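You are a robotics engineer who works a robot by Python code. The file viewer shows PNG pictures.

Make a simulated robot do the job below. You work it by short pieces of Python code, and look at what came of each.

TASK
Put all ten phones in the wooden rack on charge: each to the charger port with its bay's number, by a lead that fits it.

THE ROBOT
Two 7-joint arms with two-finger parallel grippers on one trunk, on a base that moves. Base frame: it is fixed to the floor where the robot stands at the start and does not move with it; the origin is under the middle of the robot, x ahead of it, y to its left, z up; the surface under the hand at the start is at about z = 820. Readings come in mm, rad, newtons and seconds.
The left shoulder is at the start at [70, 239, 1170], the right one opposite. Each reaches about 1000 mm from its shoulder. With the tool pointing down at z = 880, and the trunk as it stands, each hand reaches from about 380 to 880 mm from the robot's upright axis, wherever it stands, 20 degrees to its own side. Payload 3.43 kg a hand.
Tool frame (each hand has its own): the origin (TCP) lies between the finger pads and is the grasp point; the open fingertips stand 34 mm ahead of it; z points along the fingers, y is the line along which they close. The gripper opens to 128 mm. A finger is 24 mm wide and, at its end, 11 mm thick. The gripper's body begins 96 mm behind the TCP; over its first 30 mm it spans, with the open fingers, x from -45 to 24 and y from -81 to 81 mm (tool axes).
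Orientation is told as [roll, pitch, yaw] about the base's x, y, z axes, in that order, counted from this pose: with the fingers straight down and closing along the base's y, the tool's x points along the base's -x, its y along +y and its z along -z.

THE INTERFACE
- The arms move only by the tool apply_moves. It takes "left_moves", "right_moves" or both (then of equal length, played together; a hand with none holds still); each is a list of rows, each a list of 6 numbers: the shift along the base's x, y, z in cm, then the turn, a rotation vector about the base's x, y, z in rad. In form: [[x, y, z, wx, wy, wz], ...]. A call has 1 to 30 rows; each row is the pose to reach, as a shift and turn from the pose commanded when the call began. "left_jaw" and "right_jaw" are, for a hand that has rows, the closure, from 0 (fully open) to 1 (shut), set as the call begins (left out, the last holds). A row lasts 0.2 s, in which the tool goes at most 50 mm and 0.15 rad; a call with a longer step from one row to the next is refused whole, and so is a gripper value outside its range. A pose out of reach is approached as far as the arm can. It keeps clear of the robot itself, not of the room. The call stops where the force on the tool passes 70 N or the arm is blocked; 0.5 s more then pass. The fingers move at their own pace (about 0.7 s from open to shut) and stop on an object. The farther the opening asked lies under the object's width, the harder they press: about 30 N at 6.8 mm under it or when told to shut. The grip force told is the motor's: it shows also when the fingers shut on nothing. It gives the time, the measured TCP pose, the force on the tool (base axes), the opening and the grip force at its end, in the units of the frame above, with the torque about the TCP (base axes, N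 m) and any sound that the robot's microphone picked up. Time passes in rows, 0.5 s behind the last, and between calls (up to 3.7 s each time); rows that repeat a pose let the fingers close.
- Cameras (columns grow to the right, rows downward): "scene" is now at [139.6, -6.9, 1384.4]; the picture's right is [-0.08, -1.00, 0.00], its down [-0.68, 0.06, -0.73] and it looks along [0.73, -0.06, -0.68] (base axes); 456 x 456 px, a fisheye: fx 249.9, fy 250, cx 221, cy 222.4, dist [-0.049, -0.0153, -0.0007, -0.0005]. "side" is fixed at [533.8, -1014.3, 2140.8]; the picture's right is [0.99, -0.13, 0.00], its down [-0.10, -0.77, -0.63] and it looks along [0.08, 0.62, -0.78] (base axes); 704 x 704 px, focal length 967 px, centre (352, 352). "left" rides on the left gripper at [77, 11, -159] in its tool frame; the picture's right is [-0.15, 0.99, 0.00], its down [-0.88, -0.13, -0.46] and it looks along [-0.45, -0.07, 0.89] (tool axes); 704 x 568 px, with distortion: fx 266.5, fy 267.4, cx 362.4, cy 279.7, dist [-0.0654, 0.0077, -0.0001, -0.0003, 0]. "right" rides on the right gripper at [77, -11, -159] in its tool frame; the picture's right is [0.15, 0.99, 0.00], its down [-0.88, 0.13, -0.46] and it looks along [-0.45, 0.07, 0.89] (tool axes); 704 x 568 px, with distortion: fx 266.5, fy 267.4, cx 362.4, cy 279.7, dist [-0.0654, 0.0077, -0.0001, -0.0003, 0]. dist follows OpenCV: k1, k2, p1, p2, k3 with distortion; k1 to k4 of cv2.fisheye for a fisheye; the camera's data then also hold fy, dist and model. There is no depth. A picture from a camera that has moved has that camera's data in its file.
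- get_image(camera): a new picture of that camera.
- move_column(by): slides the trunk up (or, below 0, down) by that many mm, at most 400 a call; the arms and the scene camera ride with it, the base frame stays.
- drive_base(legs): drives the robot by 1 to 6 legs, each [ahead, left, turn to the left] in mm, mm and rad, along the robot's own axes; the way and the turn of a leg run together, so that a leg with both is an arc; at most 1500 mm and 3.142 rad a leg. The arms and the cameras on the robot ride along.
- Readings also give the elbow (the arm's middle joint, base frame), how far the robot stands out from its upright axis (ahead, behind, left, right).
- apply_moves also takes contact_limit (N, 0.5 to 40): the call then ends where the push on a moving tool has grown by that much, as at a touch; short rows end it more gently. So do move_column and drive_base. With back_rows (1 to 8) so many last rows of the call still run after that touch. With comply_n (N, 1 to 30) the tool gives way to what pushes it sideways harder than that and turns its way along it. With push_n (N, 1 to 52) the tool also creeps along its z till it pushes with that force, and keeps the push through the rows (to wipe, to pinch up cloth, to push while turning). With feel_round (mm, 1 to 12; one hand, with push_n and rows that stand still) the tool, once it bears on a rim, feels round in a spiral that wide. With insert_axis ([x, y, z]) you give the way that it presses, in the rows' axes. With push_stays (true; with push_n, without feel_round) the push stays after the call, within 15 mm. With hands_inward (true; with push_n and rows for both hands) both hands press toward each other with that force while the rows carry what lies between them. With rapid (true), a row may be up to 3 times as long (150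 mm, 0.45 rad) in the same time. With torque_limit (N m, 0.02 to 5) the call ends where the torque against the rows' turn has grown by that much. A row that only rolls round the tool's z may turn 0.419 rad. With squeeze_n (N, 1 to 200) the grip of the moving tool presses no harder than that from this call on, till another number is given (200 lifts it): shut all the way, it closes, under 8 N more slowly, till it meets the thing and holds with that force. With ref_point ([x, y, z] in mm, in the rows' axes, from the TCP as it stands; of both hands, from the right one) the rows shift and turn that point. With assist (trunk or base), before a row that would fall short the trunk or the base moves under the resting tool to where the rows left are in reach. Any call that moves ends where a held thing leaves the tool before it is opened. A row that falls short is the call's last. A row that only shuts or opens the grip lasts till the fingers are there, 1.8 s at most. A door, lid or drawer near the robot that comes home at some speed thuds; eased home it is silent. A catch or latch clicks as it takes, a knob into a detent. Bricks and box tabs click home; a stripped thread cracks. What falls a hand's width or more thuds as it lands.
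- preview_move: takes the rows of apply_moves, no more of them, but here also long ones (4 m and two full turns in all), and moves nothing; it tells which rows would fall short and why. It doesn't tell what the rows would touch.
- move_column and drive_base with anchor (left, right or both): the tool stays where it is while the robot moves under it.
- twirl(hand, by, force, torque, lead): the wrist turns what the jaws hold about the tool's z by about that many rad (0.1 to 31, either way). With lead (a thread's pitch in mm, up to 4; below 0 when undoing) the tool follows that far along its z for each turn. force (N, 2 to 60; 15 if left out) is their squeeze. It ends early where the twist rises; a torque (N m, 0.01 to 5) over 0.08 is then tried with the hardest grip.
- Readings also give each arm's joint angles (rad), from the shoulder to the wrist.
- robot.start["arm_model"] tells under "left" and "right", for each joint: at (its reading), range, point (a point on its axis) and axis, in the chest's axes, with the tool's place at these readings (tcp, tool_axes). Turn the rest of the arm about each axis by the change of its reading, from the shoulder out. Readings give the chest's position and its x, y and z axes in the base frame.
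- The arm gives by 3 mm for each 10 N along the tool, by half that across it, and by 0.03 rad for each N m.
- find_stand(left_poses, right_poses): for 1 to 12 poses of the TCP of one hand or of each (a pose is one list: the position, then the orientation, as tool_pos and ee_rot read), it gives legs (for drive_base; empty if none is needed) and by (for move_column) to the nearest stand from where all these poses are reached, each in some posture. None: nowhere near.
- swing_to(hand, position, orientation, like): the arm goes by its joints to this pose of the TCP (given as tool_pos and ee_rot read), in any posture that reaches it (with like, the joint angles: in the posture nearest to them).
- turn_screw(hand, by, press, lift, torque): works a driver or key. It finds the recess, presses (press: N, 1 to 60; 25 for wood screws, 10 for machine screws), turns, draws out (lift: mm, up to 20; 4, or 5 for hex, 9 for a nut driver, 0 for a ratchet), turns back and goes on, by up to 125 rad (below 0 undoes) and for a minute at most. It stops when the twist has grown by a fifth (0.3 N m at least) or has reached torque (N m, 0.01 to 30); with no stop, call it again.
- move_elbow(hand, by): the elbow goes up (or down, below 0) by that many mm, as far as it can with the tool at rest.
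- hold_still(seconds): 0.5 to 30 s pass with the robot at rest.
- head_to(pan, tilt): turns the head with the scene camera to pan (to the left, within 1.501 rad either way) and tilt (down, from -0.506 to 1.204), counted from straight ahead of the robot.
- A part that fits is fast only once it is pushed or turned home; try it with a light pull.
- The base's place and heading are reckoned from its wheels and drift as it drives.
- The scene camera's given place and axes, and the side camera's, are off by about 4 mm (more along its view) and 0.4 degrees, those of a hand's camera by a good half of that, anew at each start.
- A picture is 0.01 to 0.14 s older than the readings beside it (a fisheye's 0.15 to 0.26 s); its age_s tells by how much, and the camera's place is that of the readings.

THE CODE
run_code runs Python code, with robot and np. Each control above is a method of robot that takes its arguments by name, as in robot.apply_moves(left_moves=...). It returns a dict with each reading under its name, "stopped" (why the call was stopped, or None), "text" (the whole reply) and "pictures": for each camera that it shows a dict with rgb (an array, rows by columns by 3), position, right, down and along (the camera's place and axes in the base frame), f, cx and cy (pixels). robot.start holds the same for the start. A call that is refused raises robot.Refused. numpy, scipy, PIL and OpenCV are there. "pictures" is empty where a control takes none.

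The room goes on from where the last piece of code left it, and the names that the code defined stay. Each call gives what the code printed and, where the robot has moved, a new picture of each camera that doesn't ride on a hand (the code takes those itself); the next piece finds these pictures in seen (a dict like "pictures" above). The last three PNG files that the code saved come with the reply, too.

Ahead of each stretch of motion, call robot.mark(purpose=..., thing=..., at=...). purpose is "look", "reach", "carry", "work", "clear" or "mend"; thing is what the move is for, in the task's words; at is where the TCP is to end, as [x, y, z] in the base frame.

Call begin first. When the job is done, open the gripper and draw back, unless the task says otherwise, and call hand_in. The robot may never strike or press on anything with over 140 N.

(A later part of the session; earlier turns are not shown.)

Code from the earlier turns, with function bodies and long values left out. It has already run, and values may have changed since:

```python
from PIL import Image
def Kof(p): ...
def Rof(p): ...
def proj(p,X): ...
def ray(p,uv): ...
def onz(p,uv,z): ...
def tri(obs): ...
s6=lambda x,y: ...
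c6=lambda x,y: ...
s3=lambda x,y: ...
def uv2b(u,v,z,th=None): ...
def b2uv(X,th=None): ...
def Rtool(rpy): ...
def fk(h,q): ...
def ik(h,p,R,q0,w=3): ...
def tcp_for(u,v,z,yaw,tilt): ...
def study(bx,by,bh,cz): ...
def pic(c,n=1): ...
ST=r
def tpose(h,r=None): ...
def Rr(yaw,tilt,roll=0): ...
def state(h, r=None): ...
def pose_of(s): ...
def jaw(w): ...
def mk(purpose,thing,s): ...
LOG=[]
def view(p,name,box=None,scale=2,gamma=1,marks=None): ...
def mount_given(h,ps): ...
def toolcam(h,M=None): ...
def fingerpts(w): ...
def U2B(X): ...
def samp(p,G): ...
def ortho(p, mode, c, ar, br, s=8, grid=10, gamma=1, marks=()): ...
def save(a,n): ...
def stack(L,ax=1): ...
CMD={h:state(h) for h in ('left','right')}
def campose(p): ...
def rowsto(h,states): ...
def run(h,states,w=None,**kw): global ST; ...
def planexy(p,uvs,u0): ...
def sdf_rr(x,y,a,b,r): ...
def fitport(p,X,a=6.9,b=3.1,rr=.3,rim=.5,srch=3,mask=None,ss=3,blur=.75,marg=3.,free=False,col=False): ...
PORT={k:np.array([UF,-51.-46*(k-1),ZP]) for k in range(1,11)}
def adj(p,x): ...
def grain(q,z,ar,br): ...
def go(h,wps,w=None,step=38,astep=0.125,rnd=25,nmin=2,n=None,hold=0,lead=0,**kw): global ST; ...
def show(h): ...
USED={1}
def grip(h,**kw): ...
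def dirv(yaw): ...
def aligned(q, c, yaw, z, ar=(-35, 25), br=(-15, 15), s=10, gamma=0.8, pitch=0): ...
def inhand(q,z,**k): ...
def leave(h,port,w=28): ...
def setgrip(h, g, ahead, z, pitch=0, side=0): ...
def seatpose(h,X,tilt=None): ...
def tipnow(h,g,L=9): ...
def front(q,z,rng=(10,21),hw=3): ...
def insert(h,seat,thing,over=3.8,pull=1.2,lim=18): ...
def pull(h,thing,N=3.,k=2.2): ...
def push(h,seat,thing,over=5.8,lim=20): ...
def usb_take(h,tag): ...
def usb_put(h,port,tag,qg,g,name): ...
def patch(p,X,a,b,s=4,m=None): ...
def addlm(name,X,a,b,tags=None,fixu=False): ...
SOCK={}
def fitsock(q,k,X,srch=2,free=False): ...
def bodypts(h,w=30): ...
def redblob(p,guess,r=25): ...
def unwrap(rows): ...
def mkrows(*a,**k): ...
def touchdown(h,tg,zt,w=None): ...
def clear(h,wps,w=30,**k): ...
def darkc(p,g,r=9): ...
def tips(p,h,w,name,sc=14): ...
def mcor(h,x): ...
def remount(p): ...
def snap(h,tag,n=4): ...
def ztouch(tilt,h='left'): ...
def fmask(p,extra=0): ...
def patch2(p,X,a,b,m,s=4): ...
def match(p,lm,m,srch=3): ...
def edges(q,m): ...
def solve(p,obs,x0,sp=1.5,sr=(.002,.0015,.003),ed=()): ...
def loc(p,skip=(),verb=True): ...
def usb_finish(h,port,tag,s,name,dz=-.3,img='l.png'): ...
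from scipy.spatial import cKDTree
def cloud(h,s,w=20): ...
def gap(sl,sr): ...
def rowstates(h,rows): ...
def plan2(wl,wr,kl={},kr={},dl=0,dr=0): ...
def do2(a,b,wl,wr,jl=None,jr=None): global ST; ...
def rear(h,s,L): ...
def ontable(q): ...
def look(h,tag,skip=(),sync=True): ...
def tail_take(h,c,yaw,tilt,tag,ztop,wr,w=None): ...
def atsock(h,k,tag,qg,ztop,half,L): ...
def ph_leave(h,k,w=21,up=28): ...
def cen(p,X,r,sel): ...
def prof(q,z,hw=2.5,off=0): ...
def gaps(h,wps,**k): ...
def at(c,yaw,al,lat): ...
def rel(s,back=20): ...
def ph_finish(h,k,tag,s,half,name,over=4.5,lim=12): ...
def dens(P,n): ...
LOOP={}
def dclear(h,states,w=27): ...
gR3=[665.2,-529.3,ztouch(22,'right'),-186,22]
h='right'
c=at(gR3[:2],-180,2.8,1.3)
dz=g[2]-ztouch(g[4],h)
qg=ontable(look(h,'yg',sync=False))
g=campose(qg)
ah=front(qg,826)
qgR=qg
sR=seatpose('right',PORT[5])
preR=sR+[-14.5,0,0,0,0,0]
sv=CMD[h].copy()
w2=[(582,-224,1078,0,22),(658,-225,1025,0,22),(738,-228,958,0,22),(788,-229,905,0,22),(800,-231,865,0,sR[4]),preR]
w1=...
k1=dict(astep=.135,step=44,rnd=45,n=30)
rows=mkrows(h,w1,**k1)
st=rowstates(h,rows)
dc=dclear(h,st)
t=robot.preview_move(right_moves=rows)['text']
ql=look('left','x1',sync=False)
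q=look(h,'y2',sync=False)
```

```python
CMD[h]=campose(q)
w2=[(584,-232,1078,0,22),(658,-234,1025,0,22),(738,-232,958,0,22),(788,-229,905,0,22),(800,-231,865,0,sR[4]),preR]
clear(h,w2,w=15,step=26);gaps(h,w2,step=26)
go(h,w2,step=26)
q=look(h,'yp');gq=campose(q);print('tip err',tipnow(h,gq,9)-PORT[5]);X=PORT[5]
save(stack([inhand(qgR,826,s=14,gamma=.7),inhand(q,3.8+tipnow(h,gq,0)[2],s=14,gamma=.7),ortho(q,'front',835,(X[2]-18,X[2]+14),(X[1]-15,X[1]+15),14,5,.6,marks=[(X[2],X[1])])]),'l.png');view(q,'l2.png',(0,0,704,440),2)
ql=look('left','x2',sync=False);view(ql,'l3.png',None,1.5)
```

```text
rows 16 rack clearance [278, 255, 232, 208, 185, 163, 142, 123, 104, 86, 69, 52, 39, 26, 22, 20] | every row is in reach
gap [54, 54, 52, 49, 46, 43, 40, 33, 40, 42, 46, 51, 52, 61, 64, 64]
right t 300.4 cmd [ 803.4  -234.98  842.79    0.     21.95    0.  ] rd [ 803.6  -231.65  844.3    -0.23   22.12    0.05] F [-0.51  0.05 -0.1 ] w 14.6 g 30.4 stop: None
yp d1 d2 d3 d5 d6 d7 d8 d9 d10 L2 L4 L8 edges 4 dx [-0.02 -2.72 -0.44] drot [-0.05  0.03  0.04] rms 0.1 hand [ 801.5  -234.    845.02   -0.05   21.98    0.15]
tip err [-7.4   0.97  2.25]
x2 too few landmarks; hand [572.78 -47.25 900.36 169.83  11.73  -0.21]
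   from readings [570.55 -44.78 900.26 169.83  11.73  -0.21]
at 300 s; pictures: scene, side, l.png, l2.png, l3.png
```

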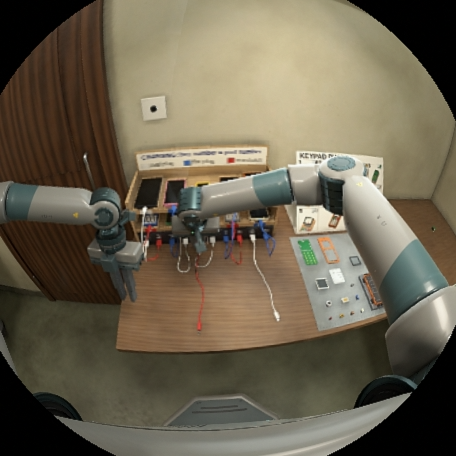

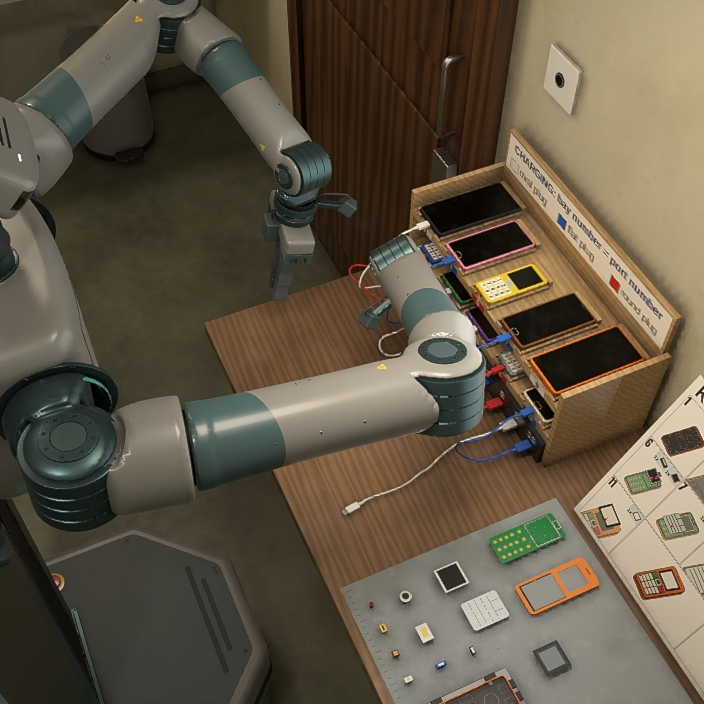

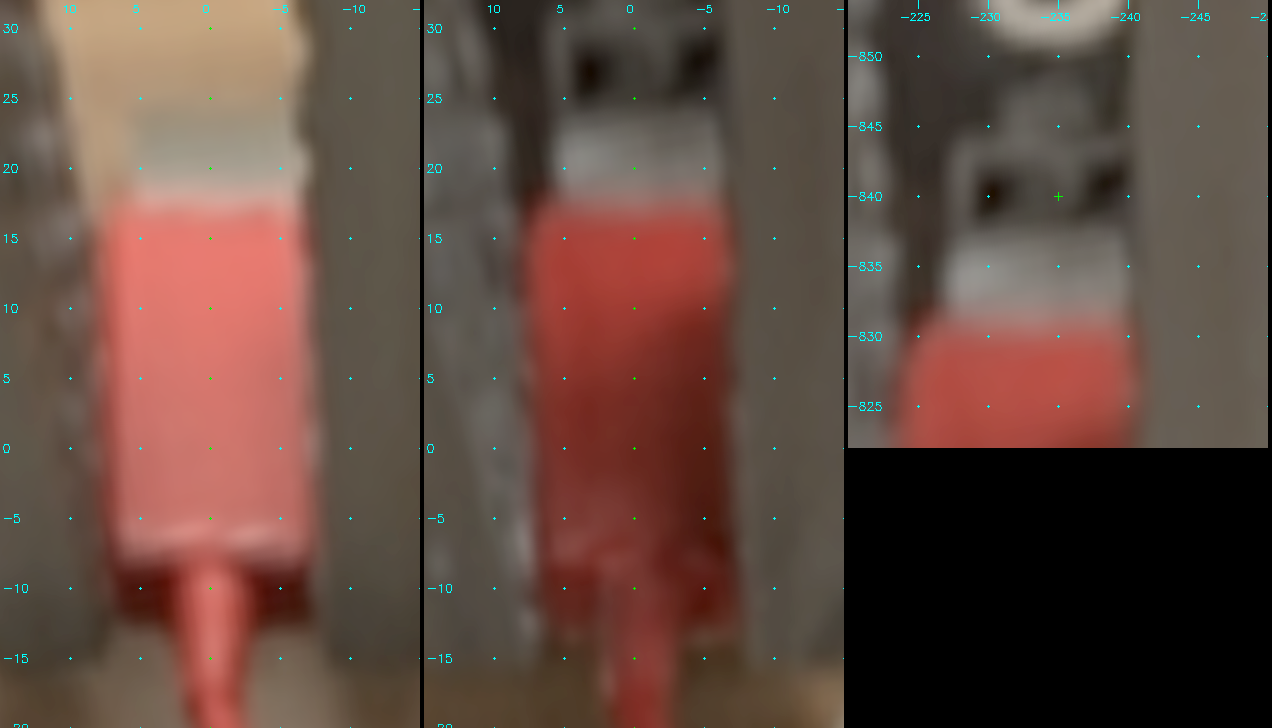

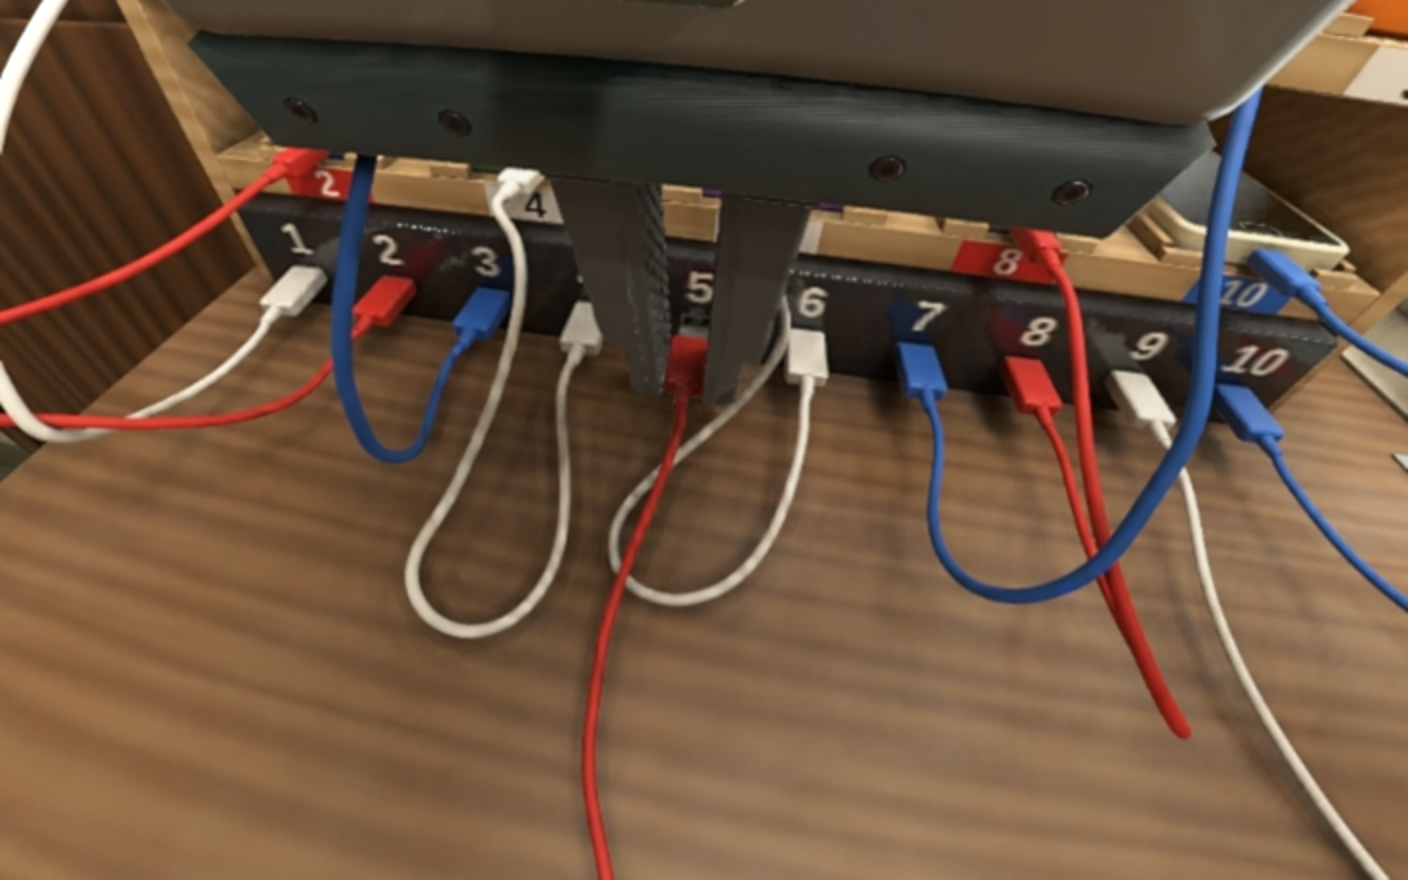

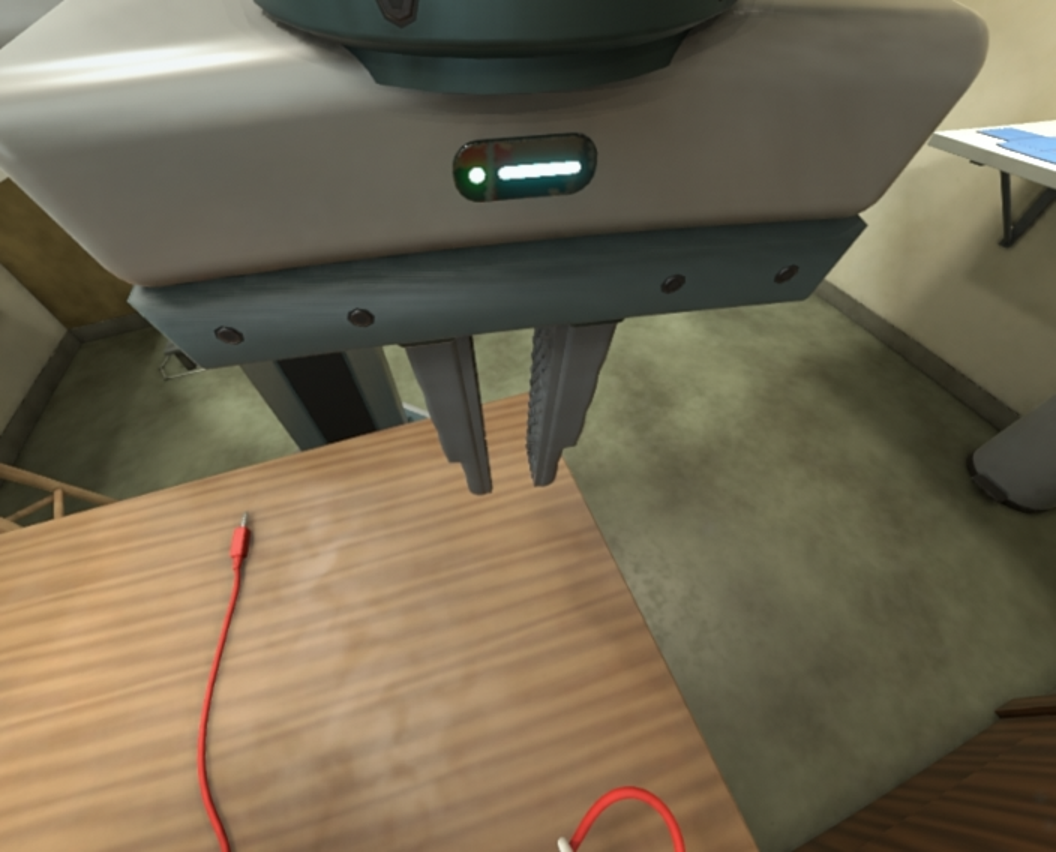

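```python
ok=push(h,sR+[0,.2,-.45,0,0,0],'press the red USB plug into port 5',lim=18)
if ok:
    USED.add(5);f=pull(h,'the plug in port 5',N=3.,k=1.9)
q=look(h,'yi',sync=False);gq=campose(q);print('face',tipnow(h,gq,0))
if ok: CMD[h]=gq-[f/1.9,0,0,0,0,0]
save(ortho(q,'top',843.7,(795,845),(-300,-175),10,5,.7),'l.png');view(q,'l2.png',(0,0,704,440),2)
```

```text
right t 302.6 cmd [ 823.7  -234.78  842.34    0.     21.95    0.  ] rd [ 819.37 -233.07  842.15   -0.32   21.43    0.27] F [-16.86  -1.19   3.2 ] w 14.6 g 30.1 stop: None
    ['heard: snap']
right t 303.3 cmd [ 813.25 -234.78  842.34    0.     21.95    0.  ] rd [ 818.85 -233.59  840.99   -0.3    22.52    0.42] F [2.91 1.   2.6 ] w 14.6 g 30.1 stop: None
yi d1 d2 d3 d5 d6 d7 d8 d9 L2 L4 L8 edges 3 dx [ 0.83 -2.83 -0.1 ] drot [-0.09  0.01  0.09] rms 0.19 hand [ 817.09 -234.79  842.29   -0.1    22.48    0.4 ]
face [ 834.22 -234.82  839.66]
at 303 s; pictures: scene, side, l.png, l2.png
```

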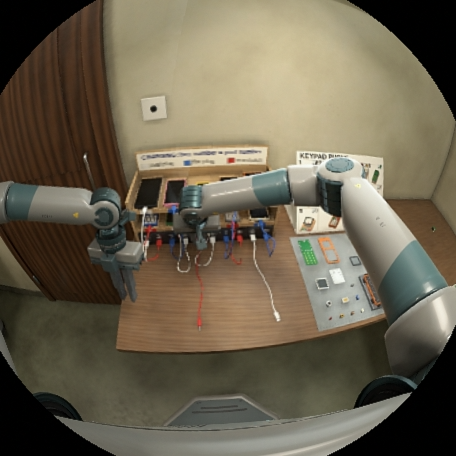

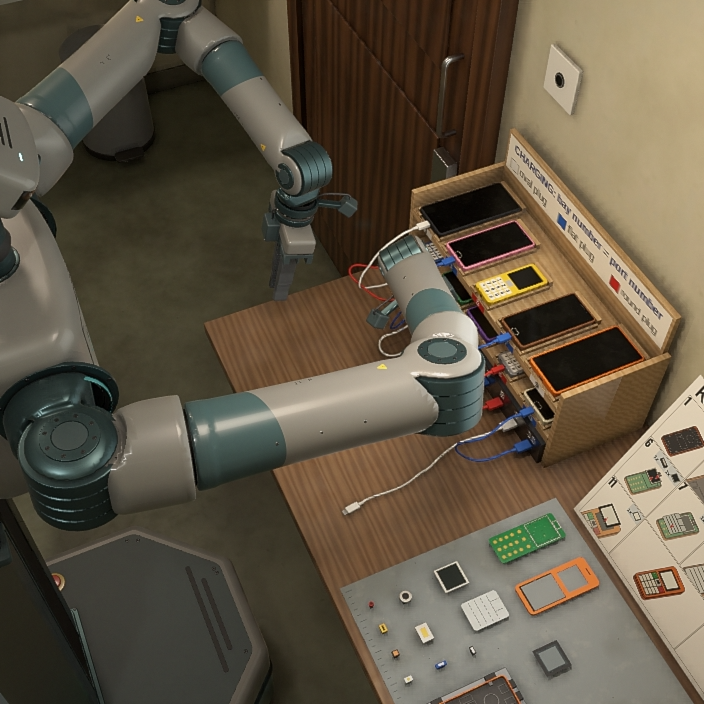

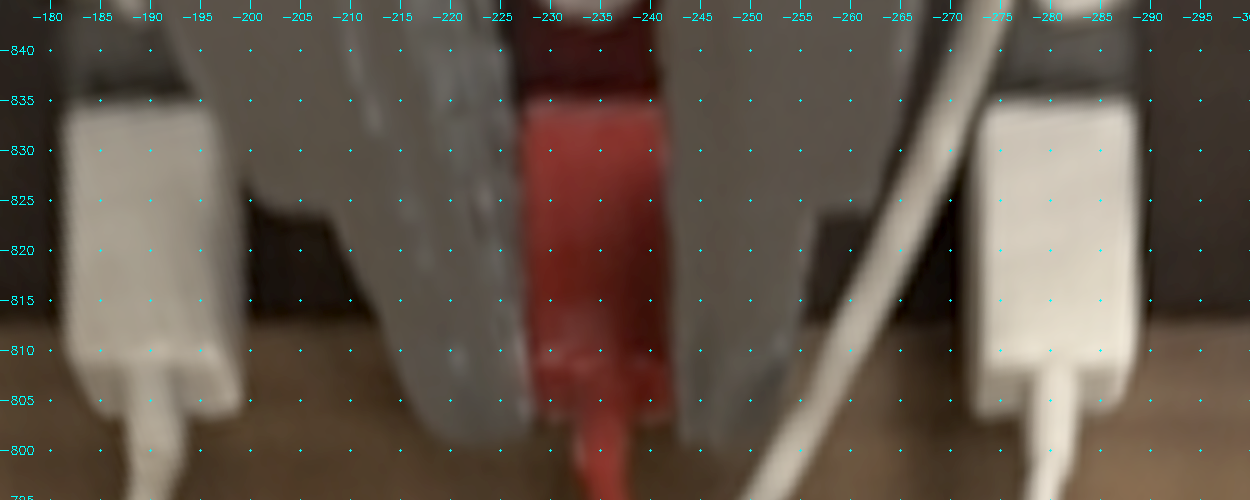

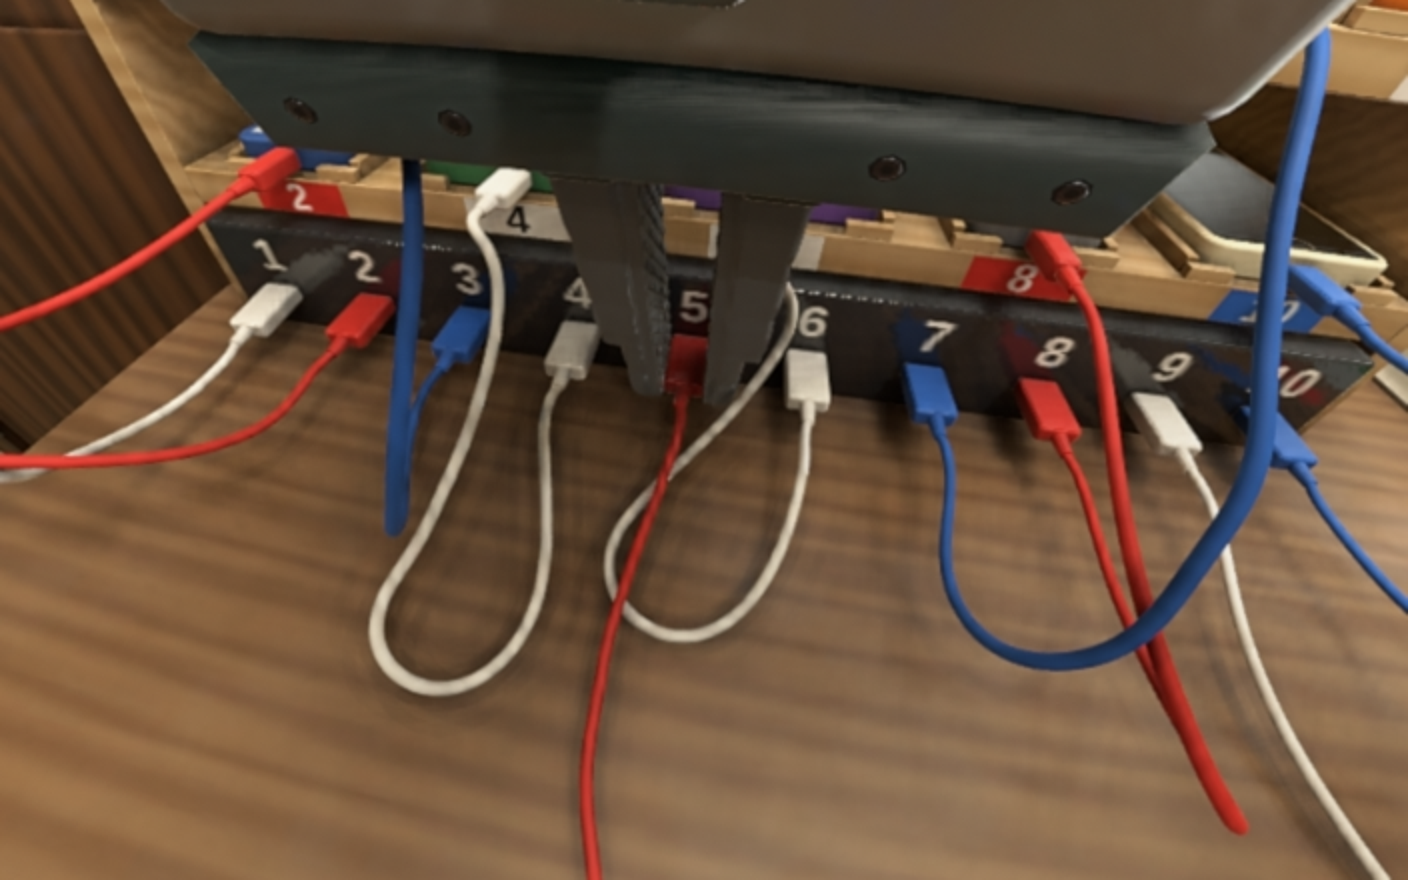

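```python
ql=look('left','x3',sync=False);T={p['tag']:p for p in LOG}
save(stack([aligned(ql,(530,-232),180,826.3,(-40,45),(-25,25),9),aligned(T['y2']['L'],(534,-444),-172,824.9,(-40,45),(-25,25),9),aligned(ql,(534,-444),-172,824.9,(-40,45),(-25,25),9)]),'l.png')
```

```text
x3 too few landmarks; hand [572.88 -48.05 900.77 169.76  11.9   -0.14]
   from readings [570.66 -45.63 900.47 169.76  11.9   -0.14]
at 303 s; pictures: l.png
```

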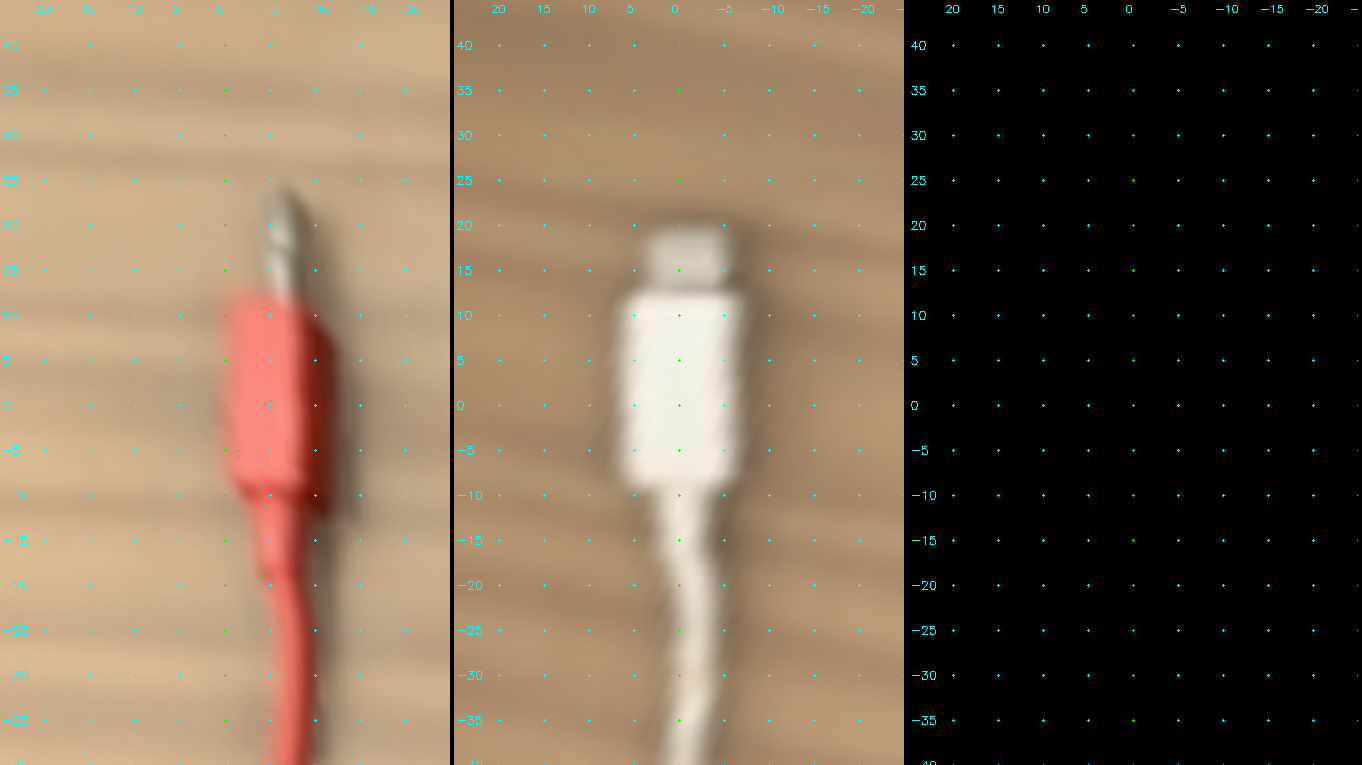

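```python
cR3=np.array([531.8,-227.5]);hovR=[*(cR3-6*dirv(180)),847,180,12]
cW4=np.array([534.5,-443.8]);hovW=[*(cW4-6*dirv(-173)),849,-173,12]
svR=CMD['right'].copy();eR=svR+[-10,0,24,0,0,0];CMD['right']=eR.copy();CMD['left']=campose(ql)
wr=[(778,-234,932,0,22),(700,-285,975,-22,19),(625,-440,950,-95,14),(560,-465,885,-155,12),hovW]
wl=[(550,-170,885,177,12),hovR]
kl=dict(step=32);kr=dict(astep=.142,step=44)
a,b,ok=plan2(wl,wr,kl,kr,dl=20)
st=rowstates('right',b);print(dclear('right',st,21))
print([int(cKDTree(b2uv(cloud('right',x,21))).query(LOOP[7])[0].min()) for x in st])
CMD['right']=svR
```

```text
28 gap [57, 54, 54, 59, 70, 83, 96, 98, 102, 108, 117, 129, 145, 155, 161, 167, 175, 186, 199, 215, 210, 184, 154, 124, 96, 73, 56, 47]
every row is in reach
[33, 52, 77, 100, 117, 126, 131, 138, 144, 149, 150, 152, 151, 149, 149, 149, 152, 158, 163, 167, 163, 161, 161, 162, 163, 163, 163, 163]
[57, 72, 54, 51, 63, 65, 60, 55, 59, 67, 76, 90, 106, 120, 132, 140, 149, 148, 140, 135, 135, 133, 128, 123, 121, 121, 121, 121]
at 303 s; pictures: scene, side
```

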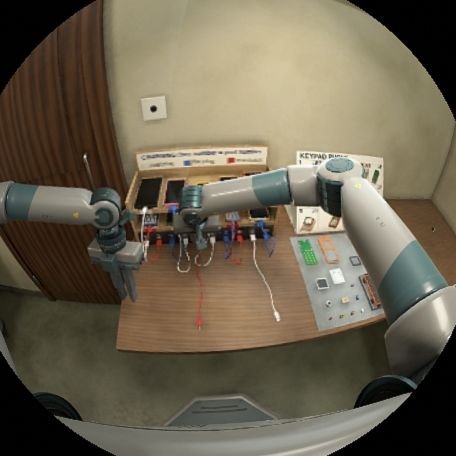

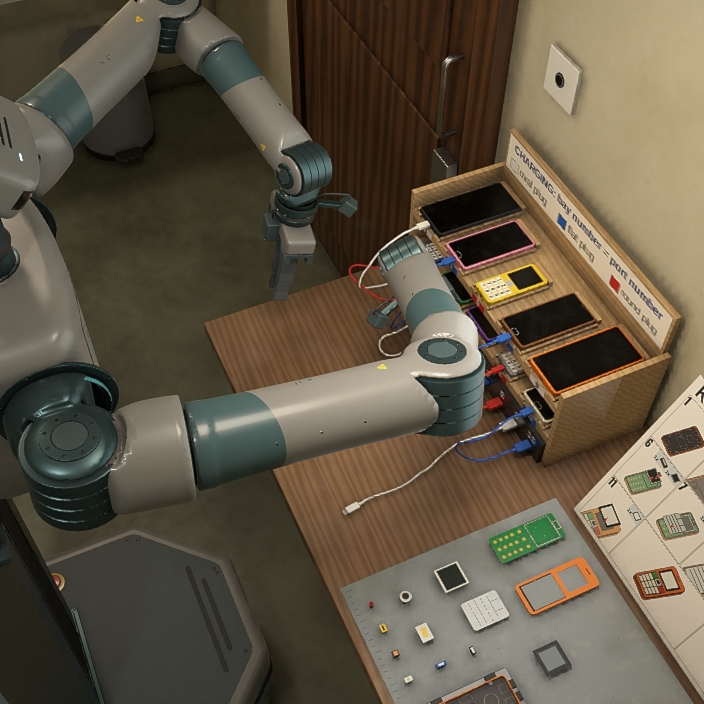

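```python
mk('clear','let go of the plug in port 5',eR);go('right',[eR],w=21.5,lead=1,step=20)
a,b,ok=plan2(wl,wr,kl,kr,dl=20);assert ok
mk('reach','phone plugs of the leads from ports 5 and 9',[*cR3,821.3,180,12])
do2(a,b,wl,wr)
ql=look('left','z1');qr=look('right','k9')
save(stack([aligned(ql,cR3,180,826.3,(-22,30),(-18,18),14),aligned(qr,cW4,-173,824.9,(-22,30),(-18,18),14)]),'l.png')
ps=robot.get_image(camera='side')['pictures']['side']
Image.fromarray(ps['rgb']).crop((330,170,630,470)).resize((1050,1050),Image.BICUBIC).save('s.png')
```

```text
right t 305.8 cmd [ 805.56 -234.79  866.29   -0.1    22.48    0.4 ] rd [ 805.93 -233.72  864.65   -0.31   22.35    0.  ] F [ 0.42 -0.34 -0.2 ] w 21.7 g 0.0 stop: None
28 gap [57, 54, 54, 59, 70, 83, 96, 98, 102, 108, 117, 129, 145, 155, 161, 167, 175, 186, 199, 215, 210, 184, 154, 124, 96, 73, 56, 47]
every row is in reach
left t 312.6 cmd [ 537.8 -227.5  847.   180.    12.     0. ] rd [ 539.55 -223.04  847.03  179.58   11.92   -0.17] F [0.06 0.19 0.4 ] w 19.6 g 0.0 stop: None
right t 312.6 cmd [ 540.46 -443.07  849.   -173.     12.      0.  ] rd [ 542.28 -442.28  849.51 -172.94   11.69   -0.28] F [-0.03  0.95  0.5 ] w 21.7 g 0.1 stop: None
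z1 too few landmarks; hand [ 541.07 -228.41  847.87  180.1    11.89   -0.25]
   from readings [ 538.31 -226.33  846.95  180.1    11.89   -0.25]
k9 too few landmarks; hand [ 541.86 -450.36  848.45 -172.79   11.74   -0.09]
   from readings [ 540.66 -445.69  849.49 -172.79   11.74   -0.09]
at 313 s; pictures: scene, side, l.png, s.png
```

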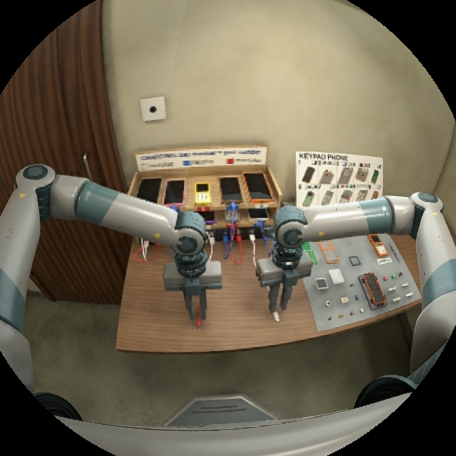

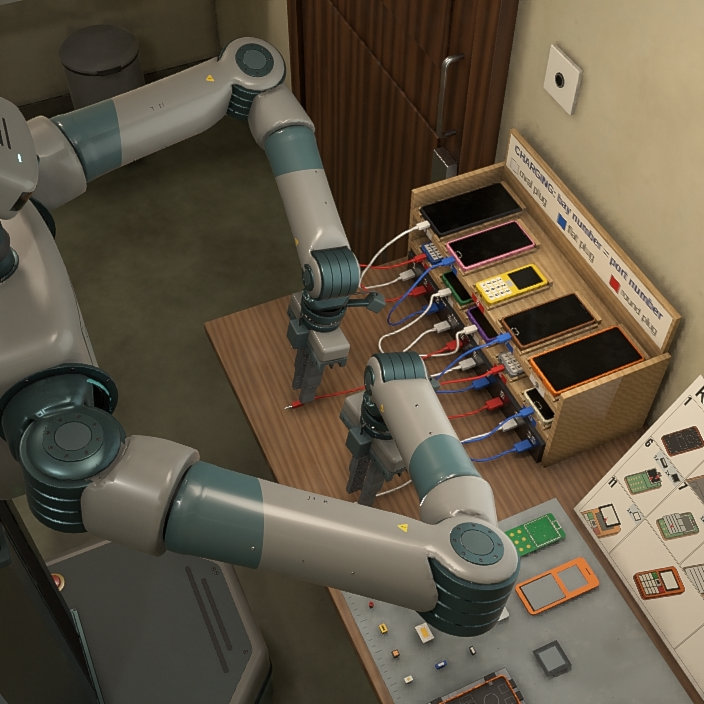

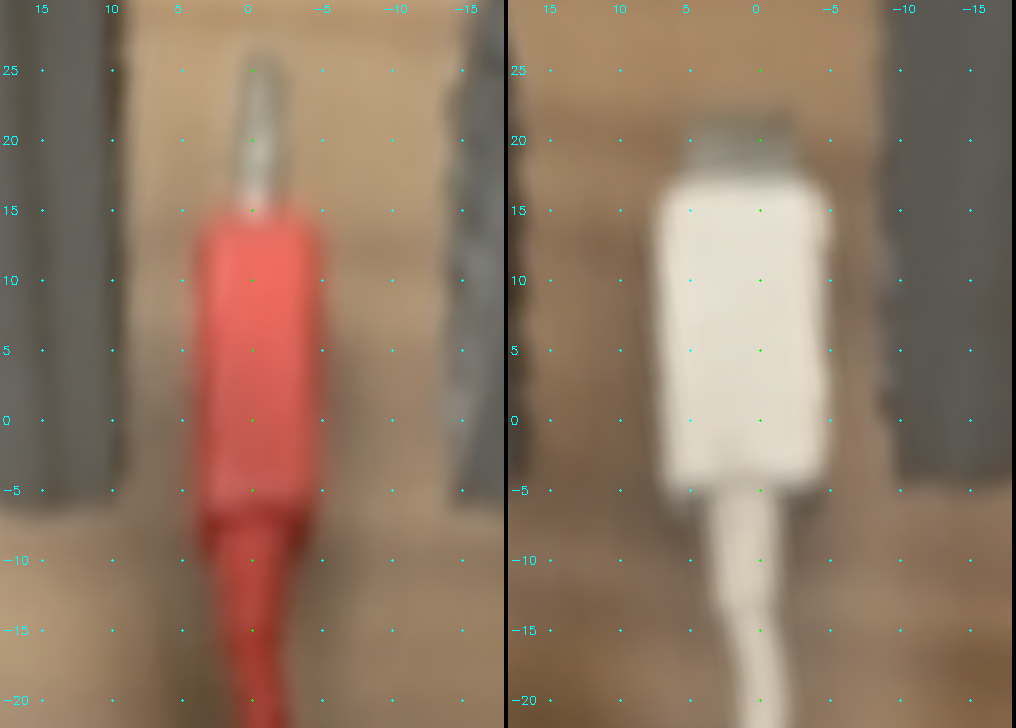

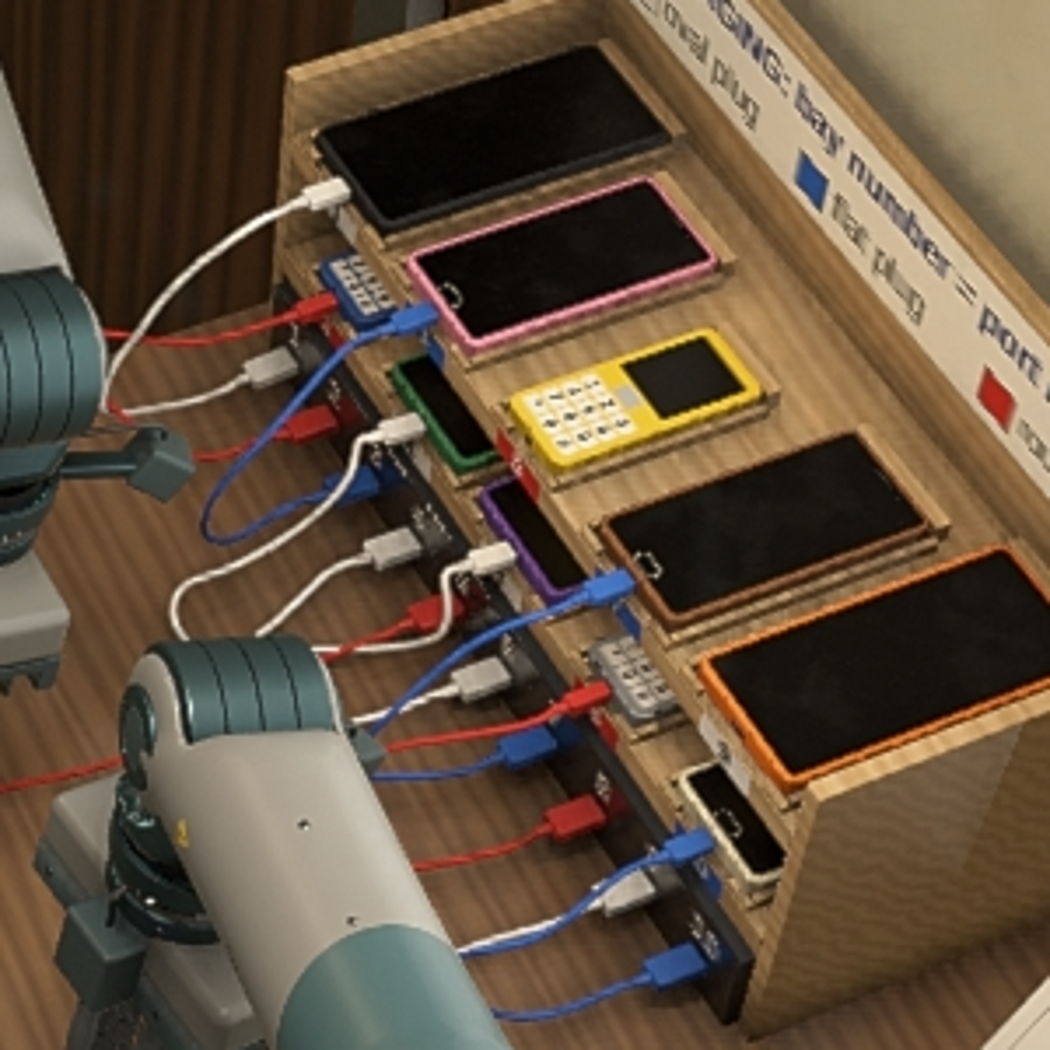

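```python
CMD['left']=campose(ql);CMD['right']=campose(qr)
c=at(cR3,180,.4,-.4)
mk('reach','round plug of the red lead from port 5',[*c,821.3,179.5,12])
qgL,gL,ahL=tail_take('left',c,179.5,12,'z',826.3,(6.5,9.5))
```

```text
left t 315.2 cmd [ 531.4  -227.1   816.79  179.5    12.      0.  ] rd [ 533.79 -224.27  823.65  179.18   12.09    0.11] F [0.56 0.46 0.2 ] w 19.6 g 0.0 stop: stopped in row 10 (left hand): the force on the tool changed by as much as was asked; the commanded pose now lies on the row's line, as far along as the tool got
zt too few landmarks; hand [ 532.46 -230.19  821.42  179.46   12.04    0.06]
   from readings [ 531.13 -227.83  822.04  179.46   12.04    0.06]
touch height off by 0.7347290150961499
left t 315.8 cmd [ 531.13 -227.83  821.3   179.46   12.04    0.06] rd [ 533.93 -224.83  823.85  179.18   12.09    0.11] F [-0.44 -0.08  0.  ] w 7.5 g 29.9 stop: None
zg too few landmarks; hand [ 532.74 -230.94  822.63  179.54   12.      0.1 ]
   from readings [ 531.34 -228.48  822.74  179.54   12.      0.1 ]
[ 531.34 -228.48  821.3   179.54   12.      0.1 ] ahead 14.09999999999999
at 316 s; pictures: scene, side, l.png
```

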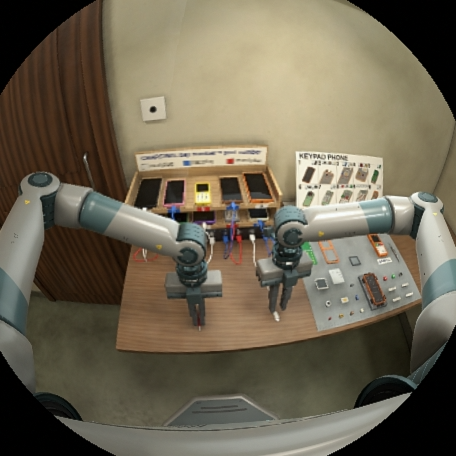

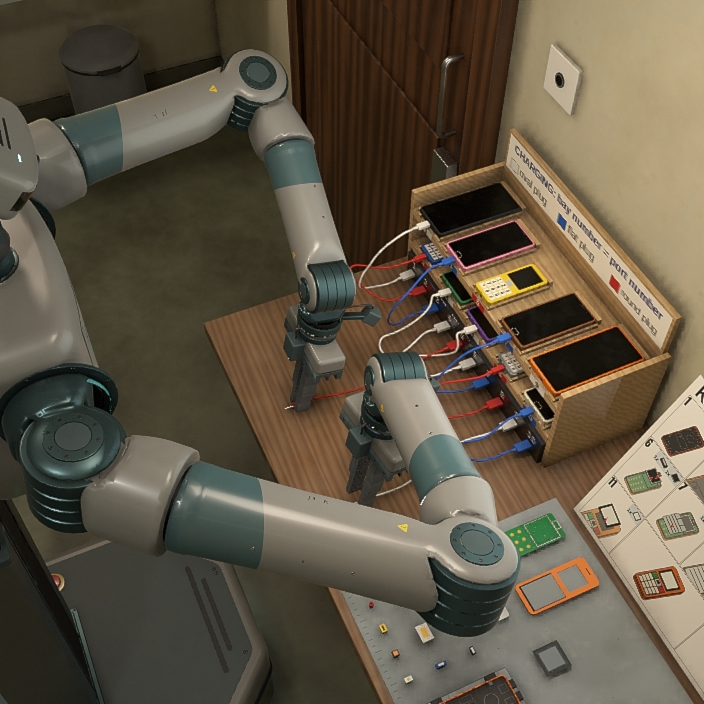

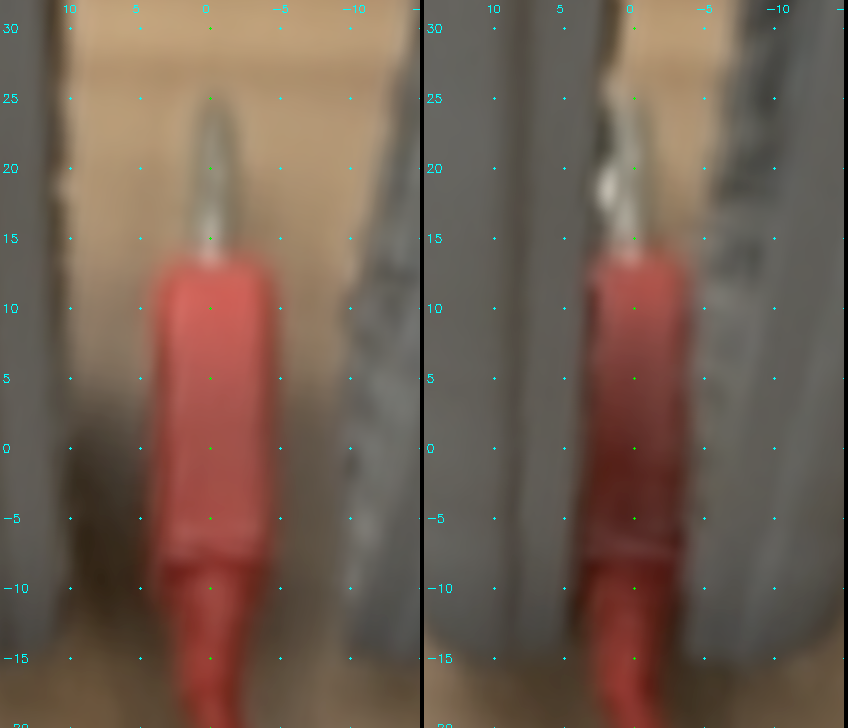

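```python
setgrip('left',gL,13.6,822.3,side=.3)
c=at(cW4,-173,3.1,1.2)
mk('reach','oval plug of the white lead from port 9',[*c,823,-172.3,12])
qgR,gR,ahR=tail_take('right',c,-172.3,12,'k9',824.9,(10,12.5))
```

```text
right t 318.3 cmd [ 531.57 -445.37  818.49 -172.3    12.      0.  ] rd [ 532.09 -442.38  822.81 -172.49   11.75   -0.34] F [0.79 0.18 0.3 ] w 21.7 g 0.1 stop: stopped in row 10 (right hand): the force on the tool changed by as much as was asked; the commanded pose now lies on the row's line, as far along as the tool got
k9t too few landmarks; hand [ 532.89 -447.97  823.42 -172.34   11.84   -0.16]
   from readings [ 531.08 -444.55  823.63 -172.34   11.84   -0.16]
touch height off by 0.6668817153112059
right t 318.9 cmd [ 531.08 -444.55  822.96 -172.34   11.84   -0.16] rd [ 534.36 -441.3   822.21 -172.53   11.75   -0.5 ] F [ 0.23 -0.28  0.2 ] w 11.3 g 29.9 stop: None
k9g too few landmarks; hand [ 533.33 -447.14  824.3  -172.42   11.88   -0.18]
   from readings [ 532.43 -443.59  823.77 -172.42   11.88   -0.18]
[ 532.43 -443.59  822.97 -172.42   11.88   -0.18] ahead 13.699999999999992
at 319 s; pictures: scene, side, l.png
```

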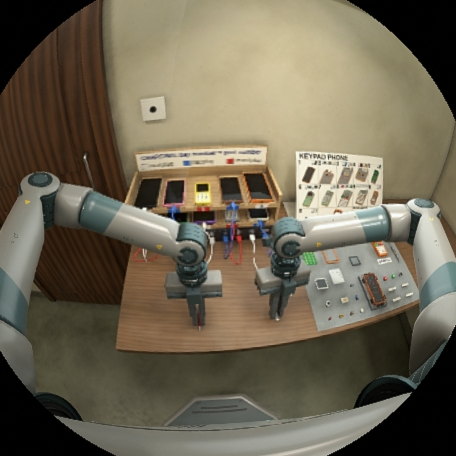

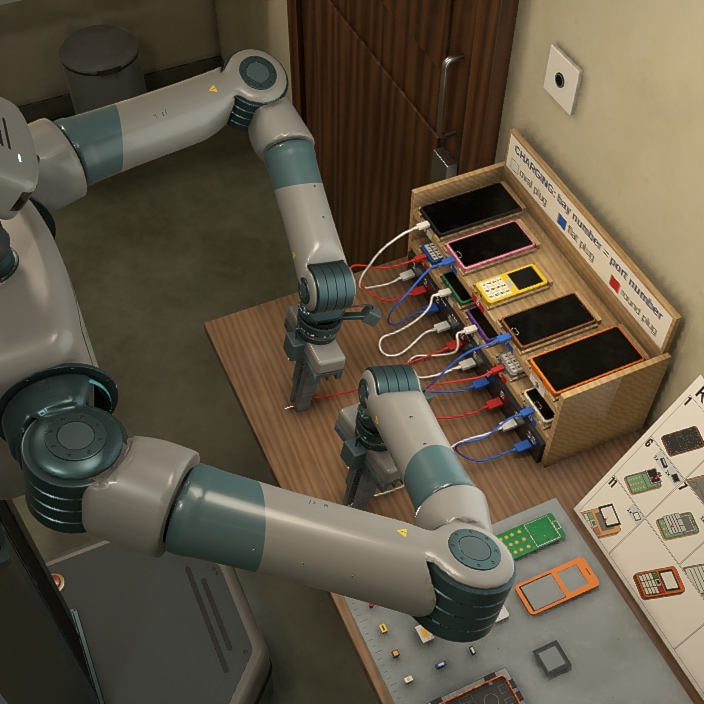

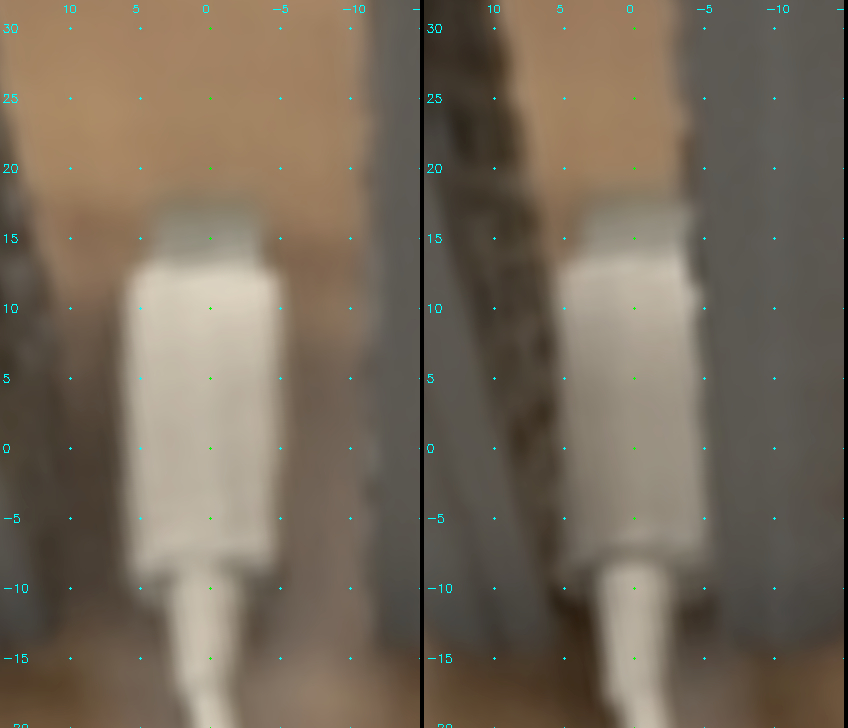

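```python
setgrip('right',gR,13.6,821.6,side=-.2)
h='left';SOCK[5]=np.array([845,-257.7,980.]);sL=seatpose('left',SOCK[5]);preL=sL+[-19.5,0,0,0,0,0];print(sL)
wl=[(553,-225,858,173,12),(650,-198,955,115,12),(742,-225,996,45,12),(792,-256,sL[2]+5,5,sL[4]),preL]
k=dict(astep=.14)
clear(h,wl,w=9,**k);gaps(h,wl,**k)
assert min(gap(x,CMD['right']) for x in rowstates(h,mkrows(h,wl,**k)))>28
mk('carry','round plug of the red lead to phone 5',preL)
go(h,wl,**k)
q=atsock('left',5,'z',qgL,826.3,4,13.5)
```

```text
[ 831.4 -258.   979.     0.    12.     0. ]
rows 25 rack clearance [160, 149, 143, 141, 142, 136, 133, 129, 125, 124, 123, 123, 125, 118, 109, 100, 92, 82, 73, 64, 56, 47, 38, 29, 17] | every row is in reach
gap [45, 45, 45, 48, 56, 67, 75, 68, 60, 52, 46, 41, 40, 43, 46, 49, 52, 58, 65, 73, 82, 92, 103, 109, 118]
left t 324.4 cmd [ 811.9 -258.   979.     0.    12.     0. ] rd [ 813.95 -255.93  980.05   -0.29   12.09    0.34] F [0.08 0.6  0.7 ] w 7.5 g 29.9 stop: None
zp d7 L9 edges 8 dx [-0.36 -2.31 -0.32] drot [0.09 0.03 0.56] rms 0.1 hand [ 811.94 -257.48  979.42    0.21   12.13    0.43]
tip err [-5.96  0.61  0.49]
at 324 s; pictures: scene, side, l.png, l2.png
```

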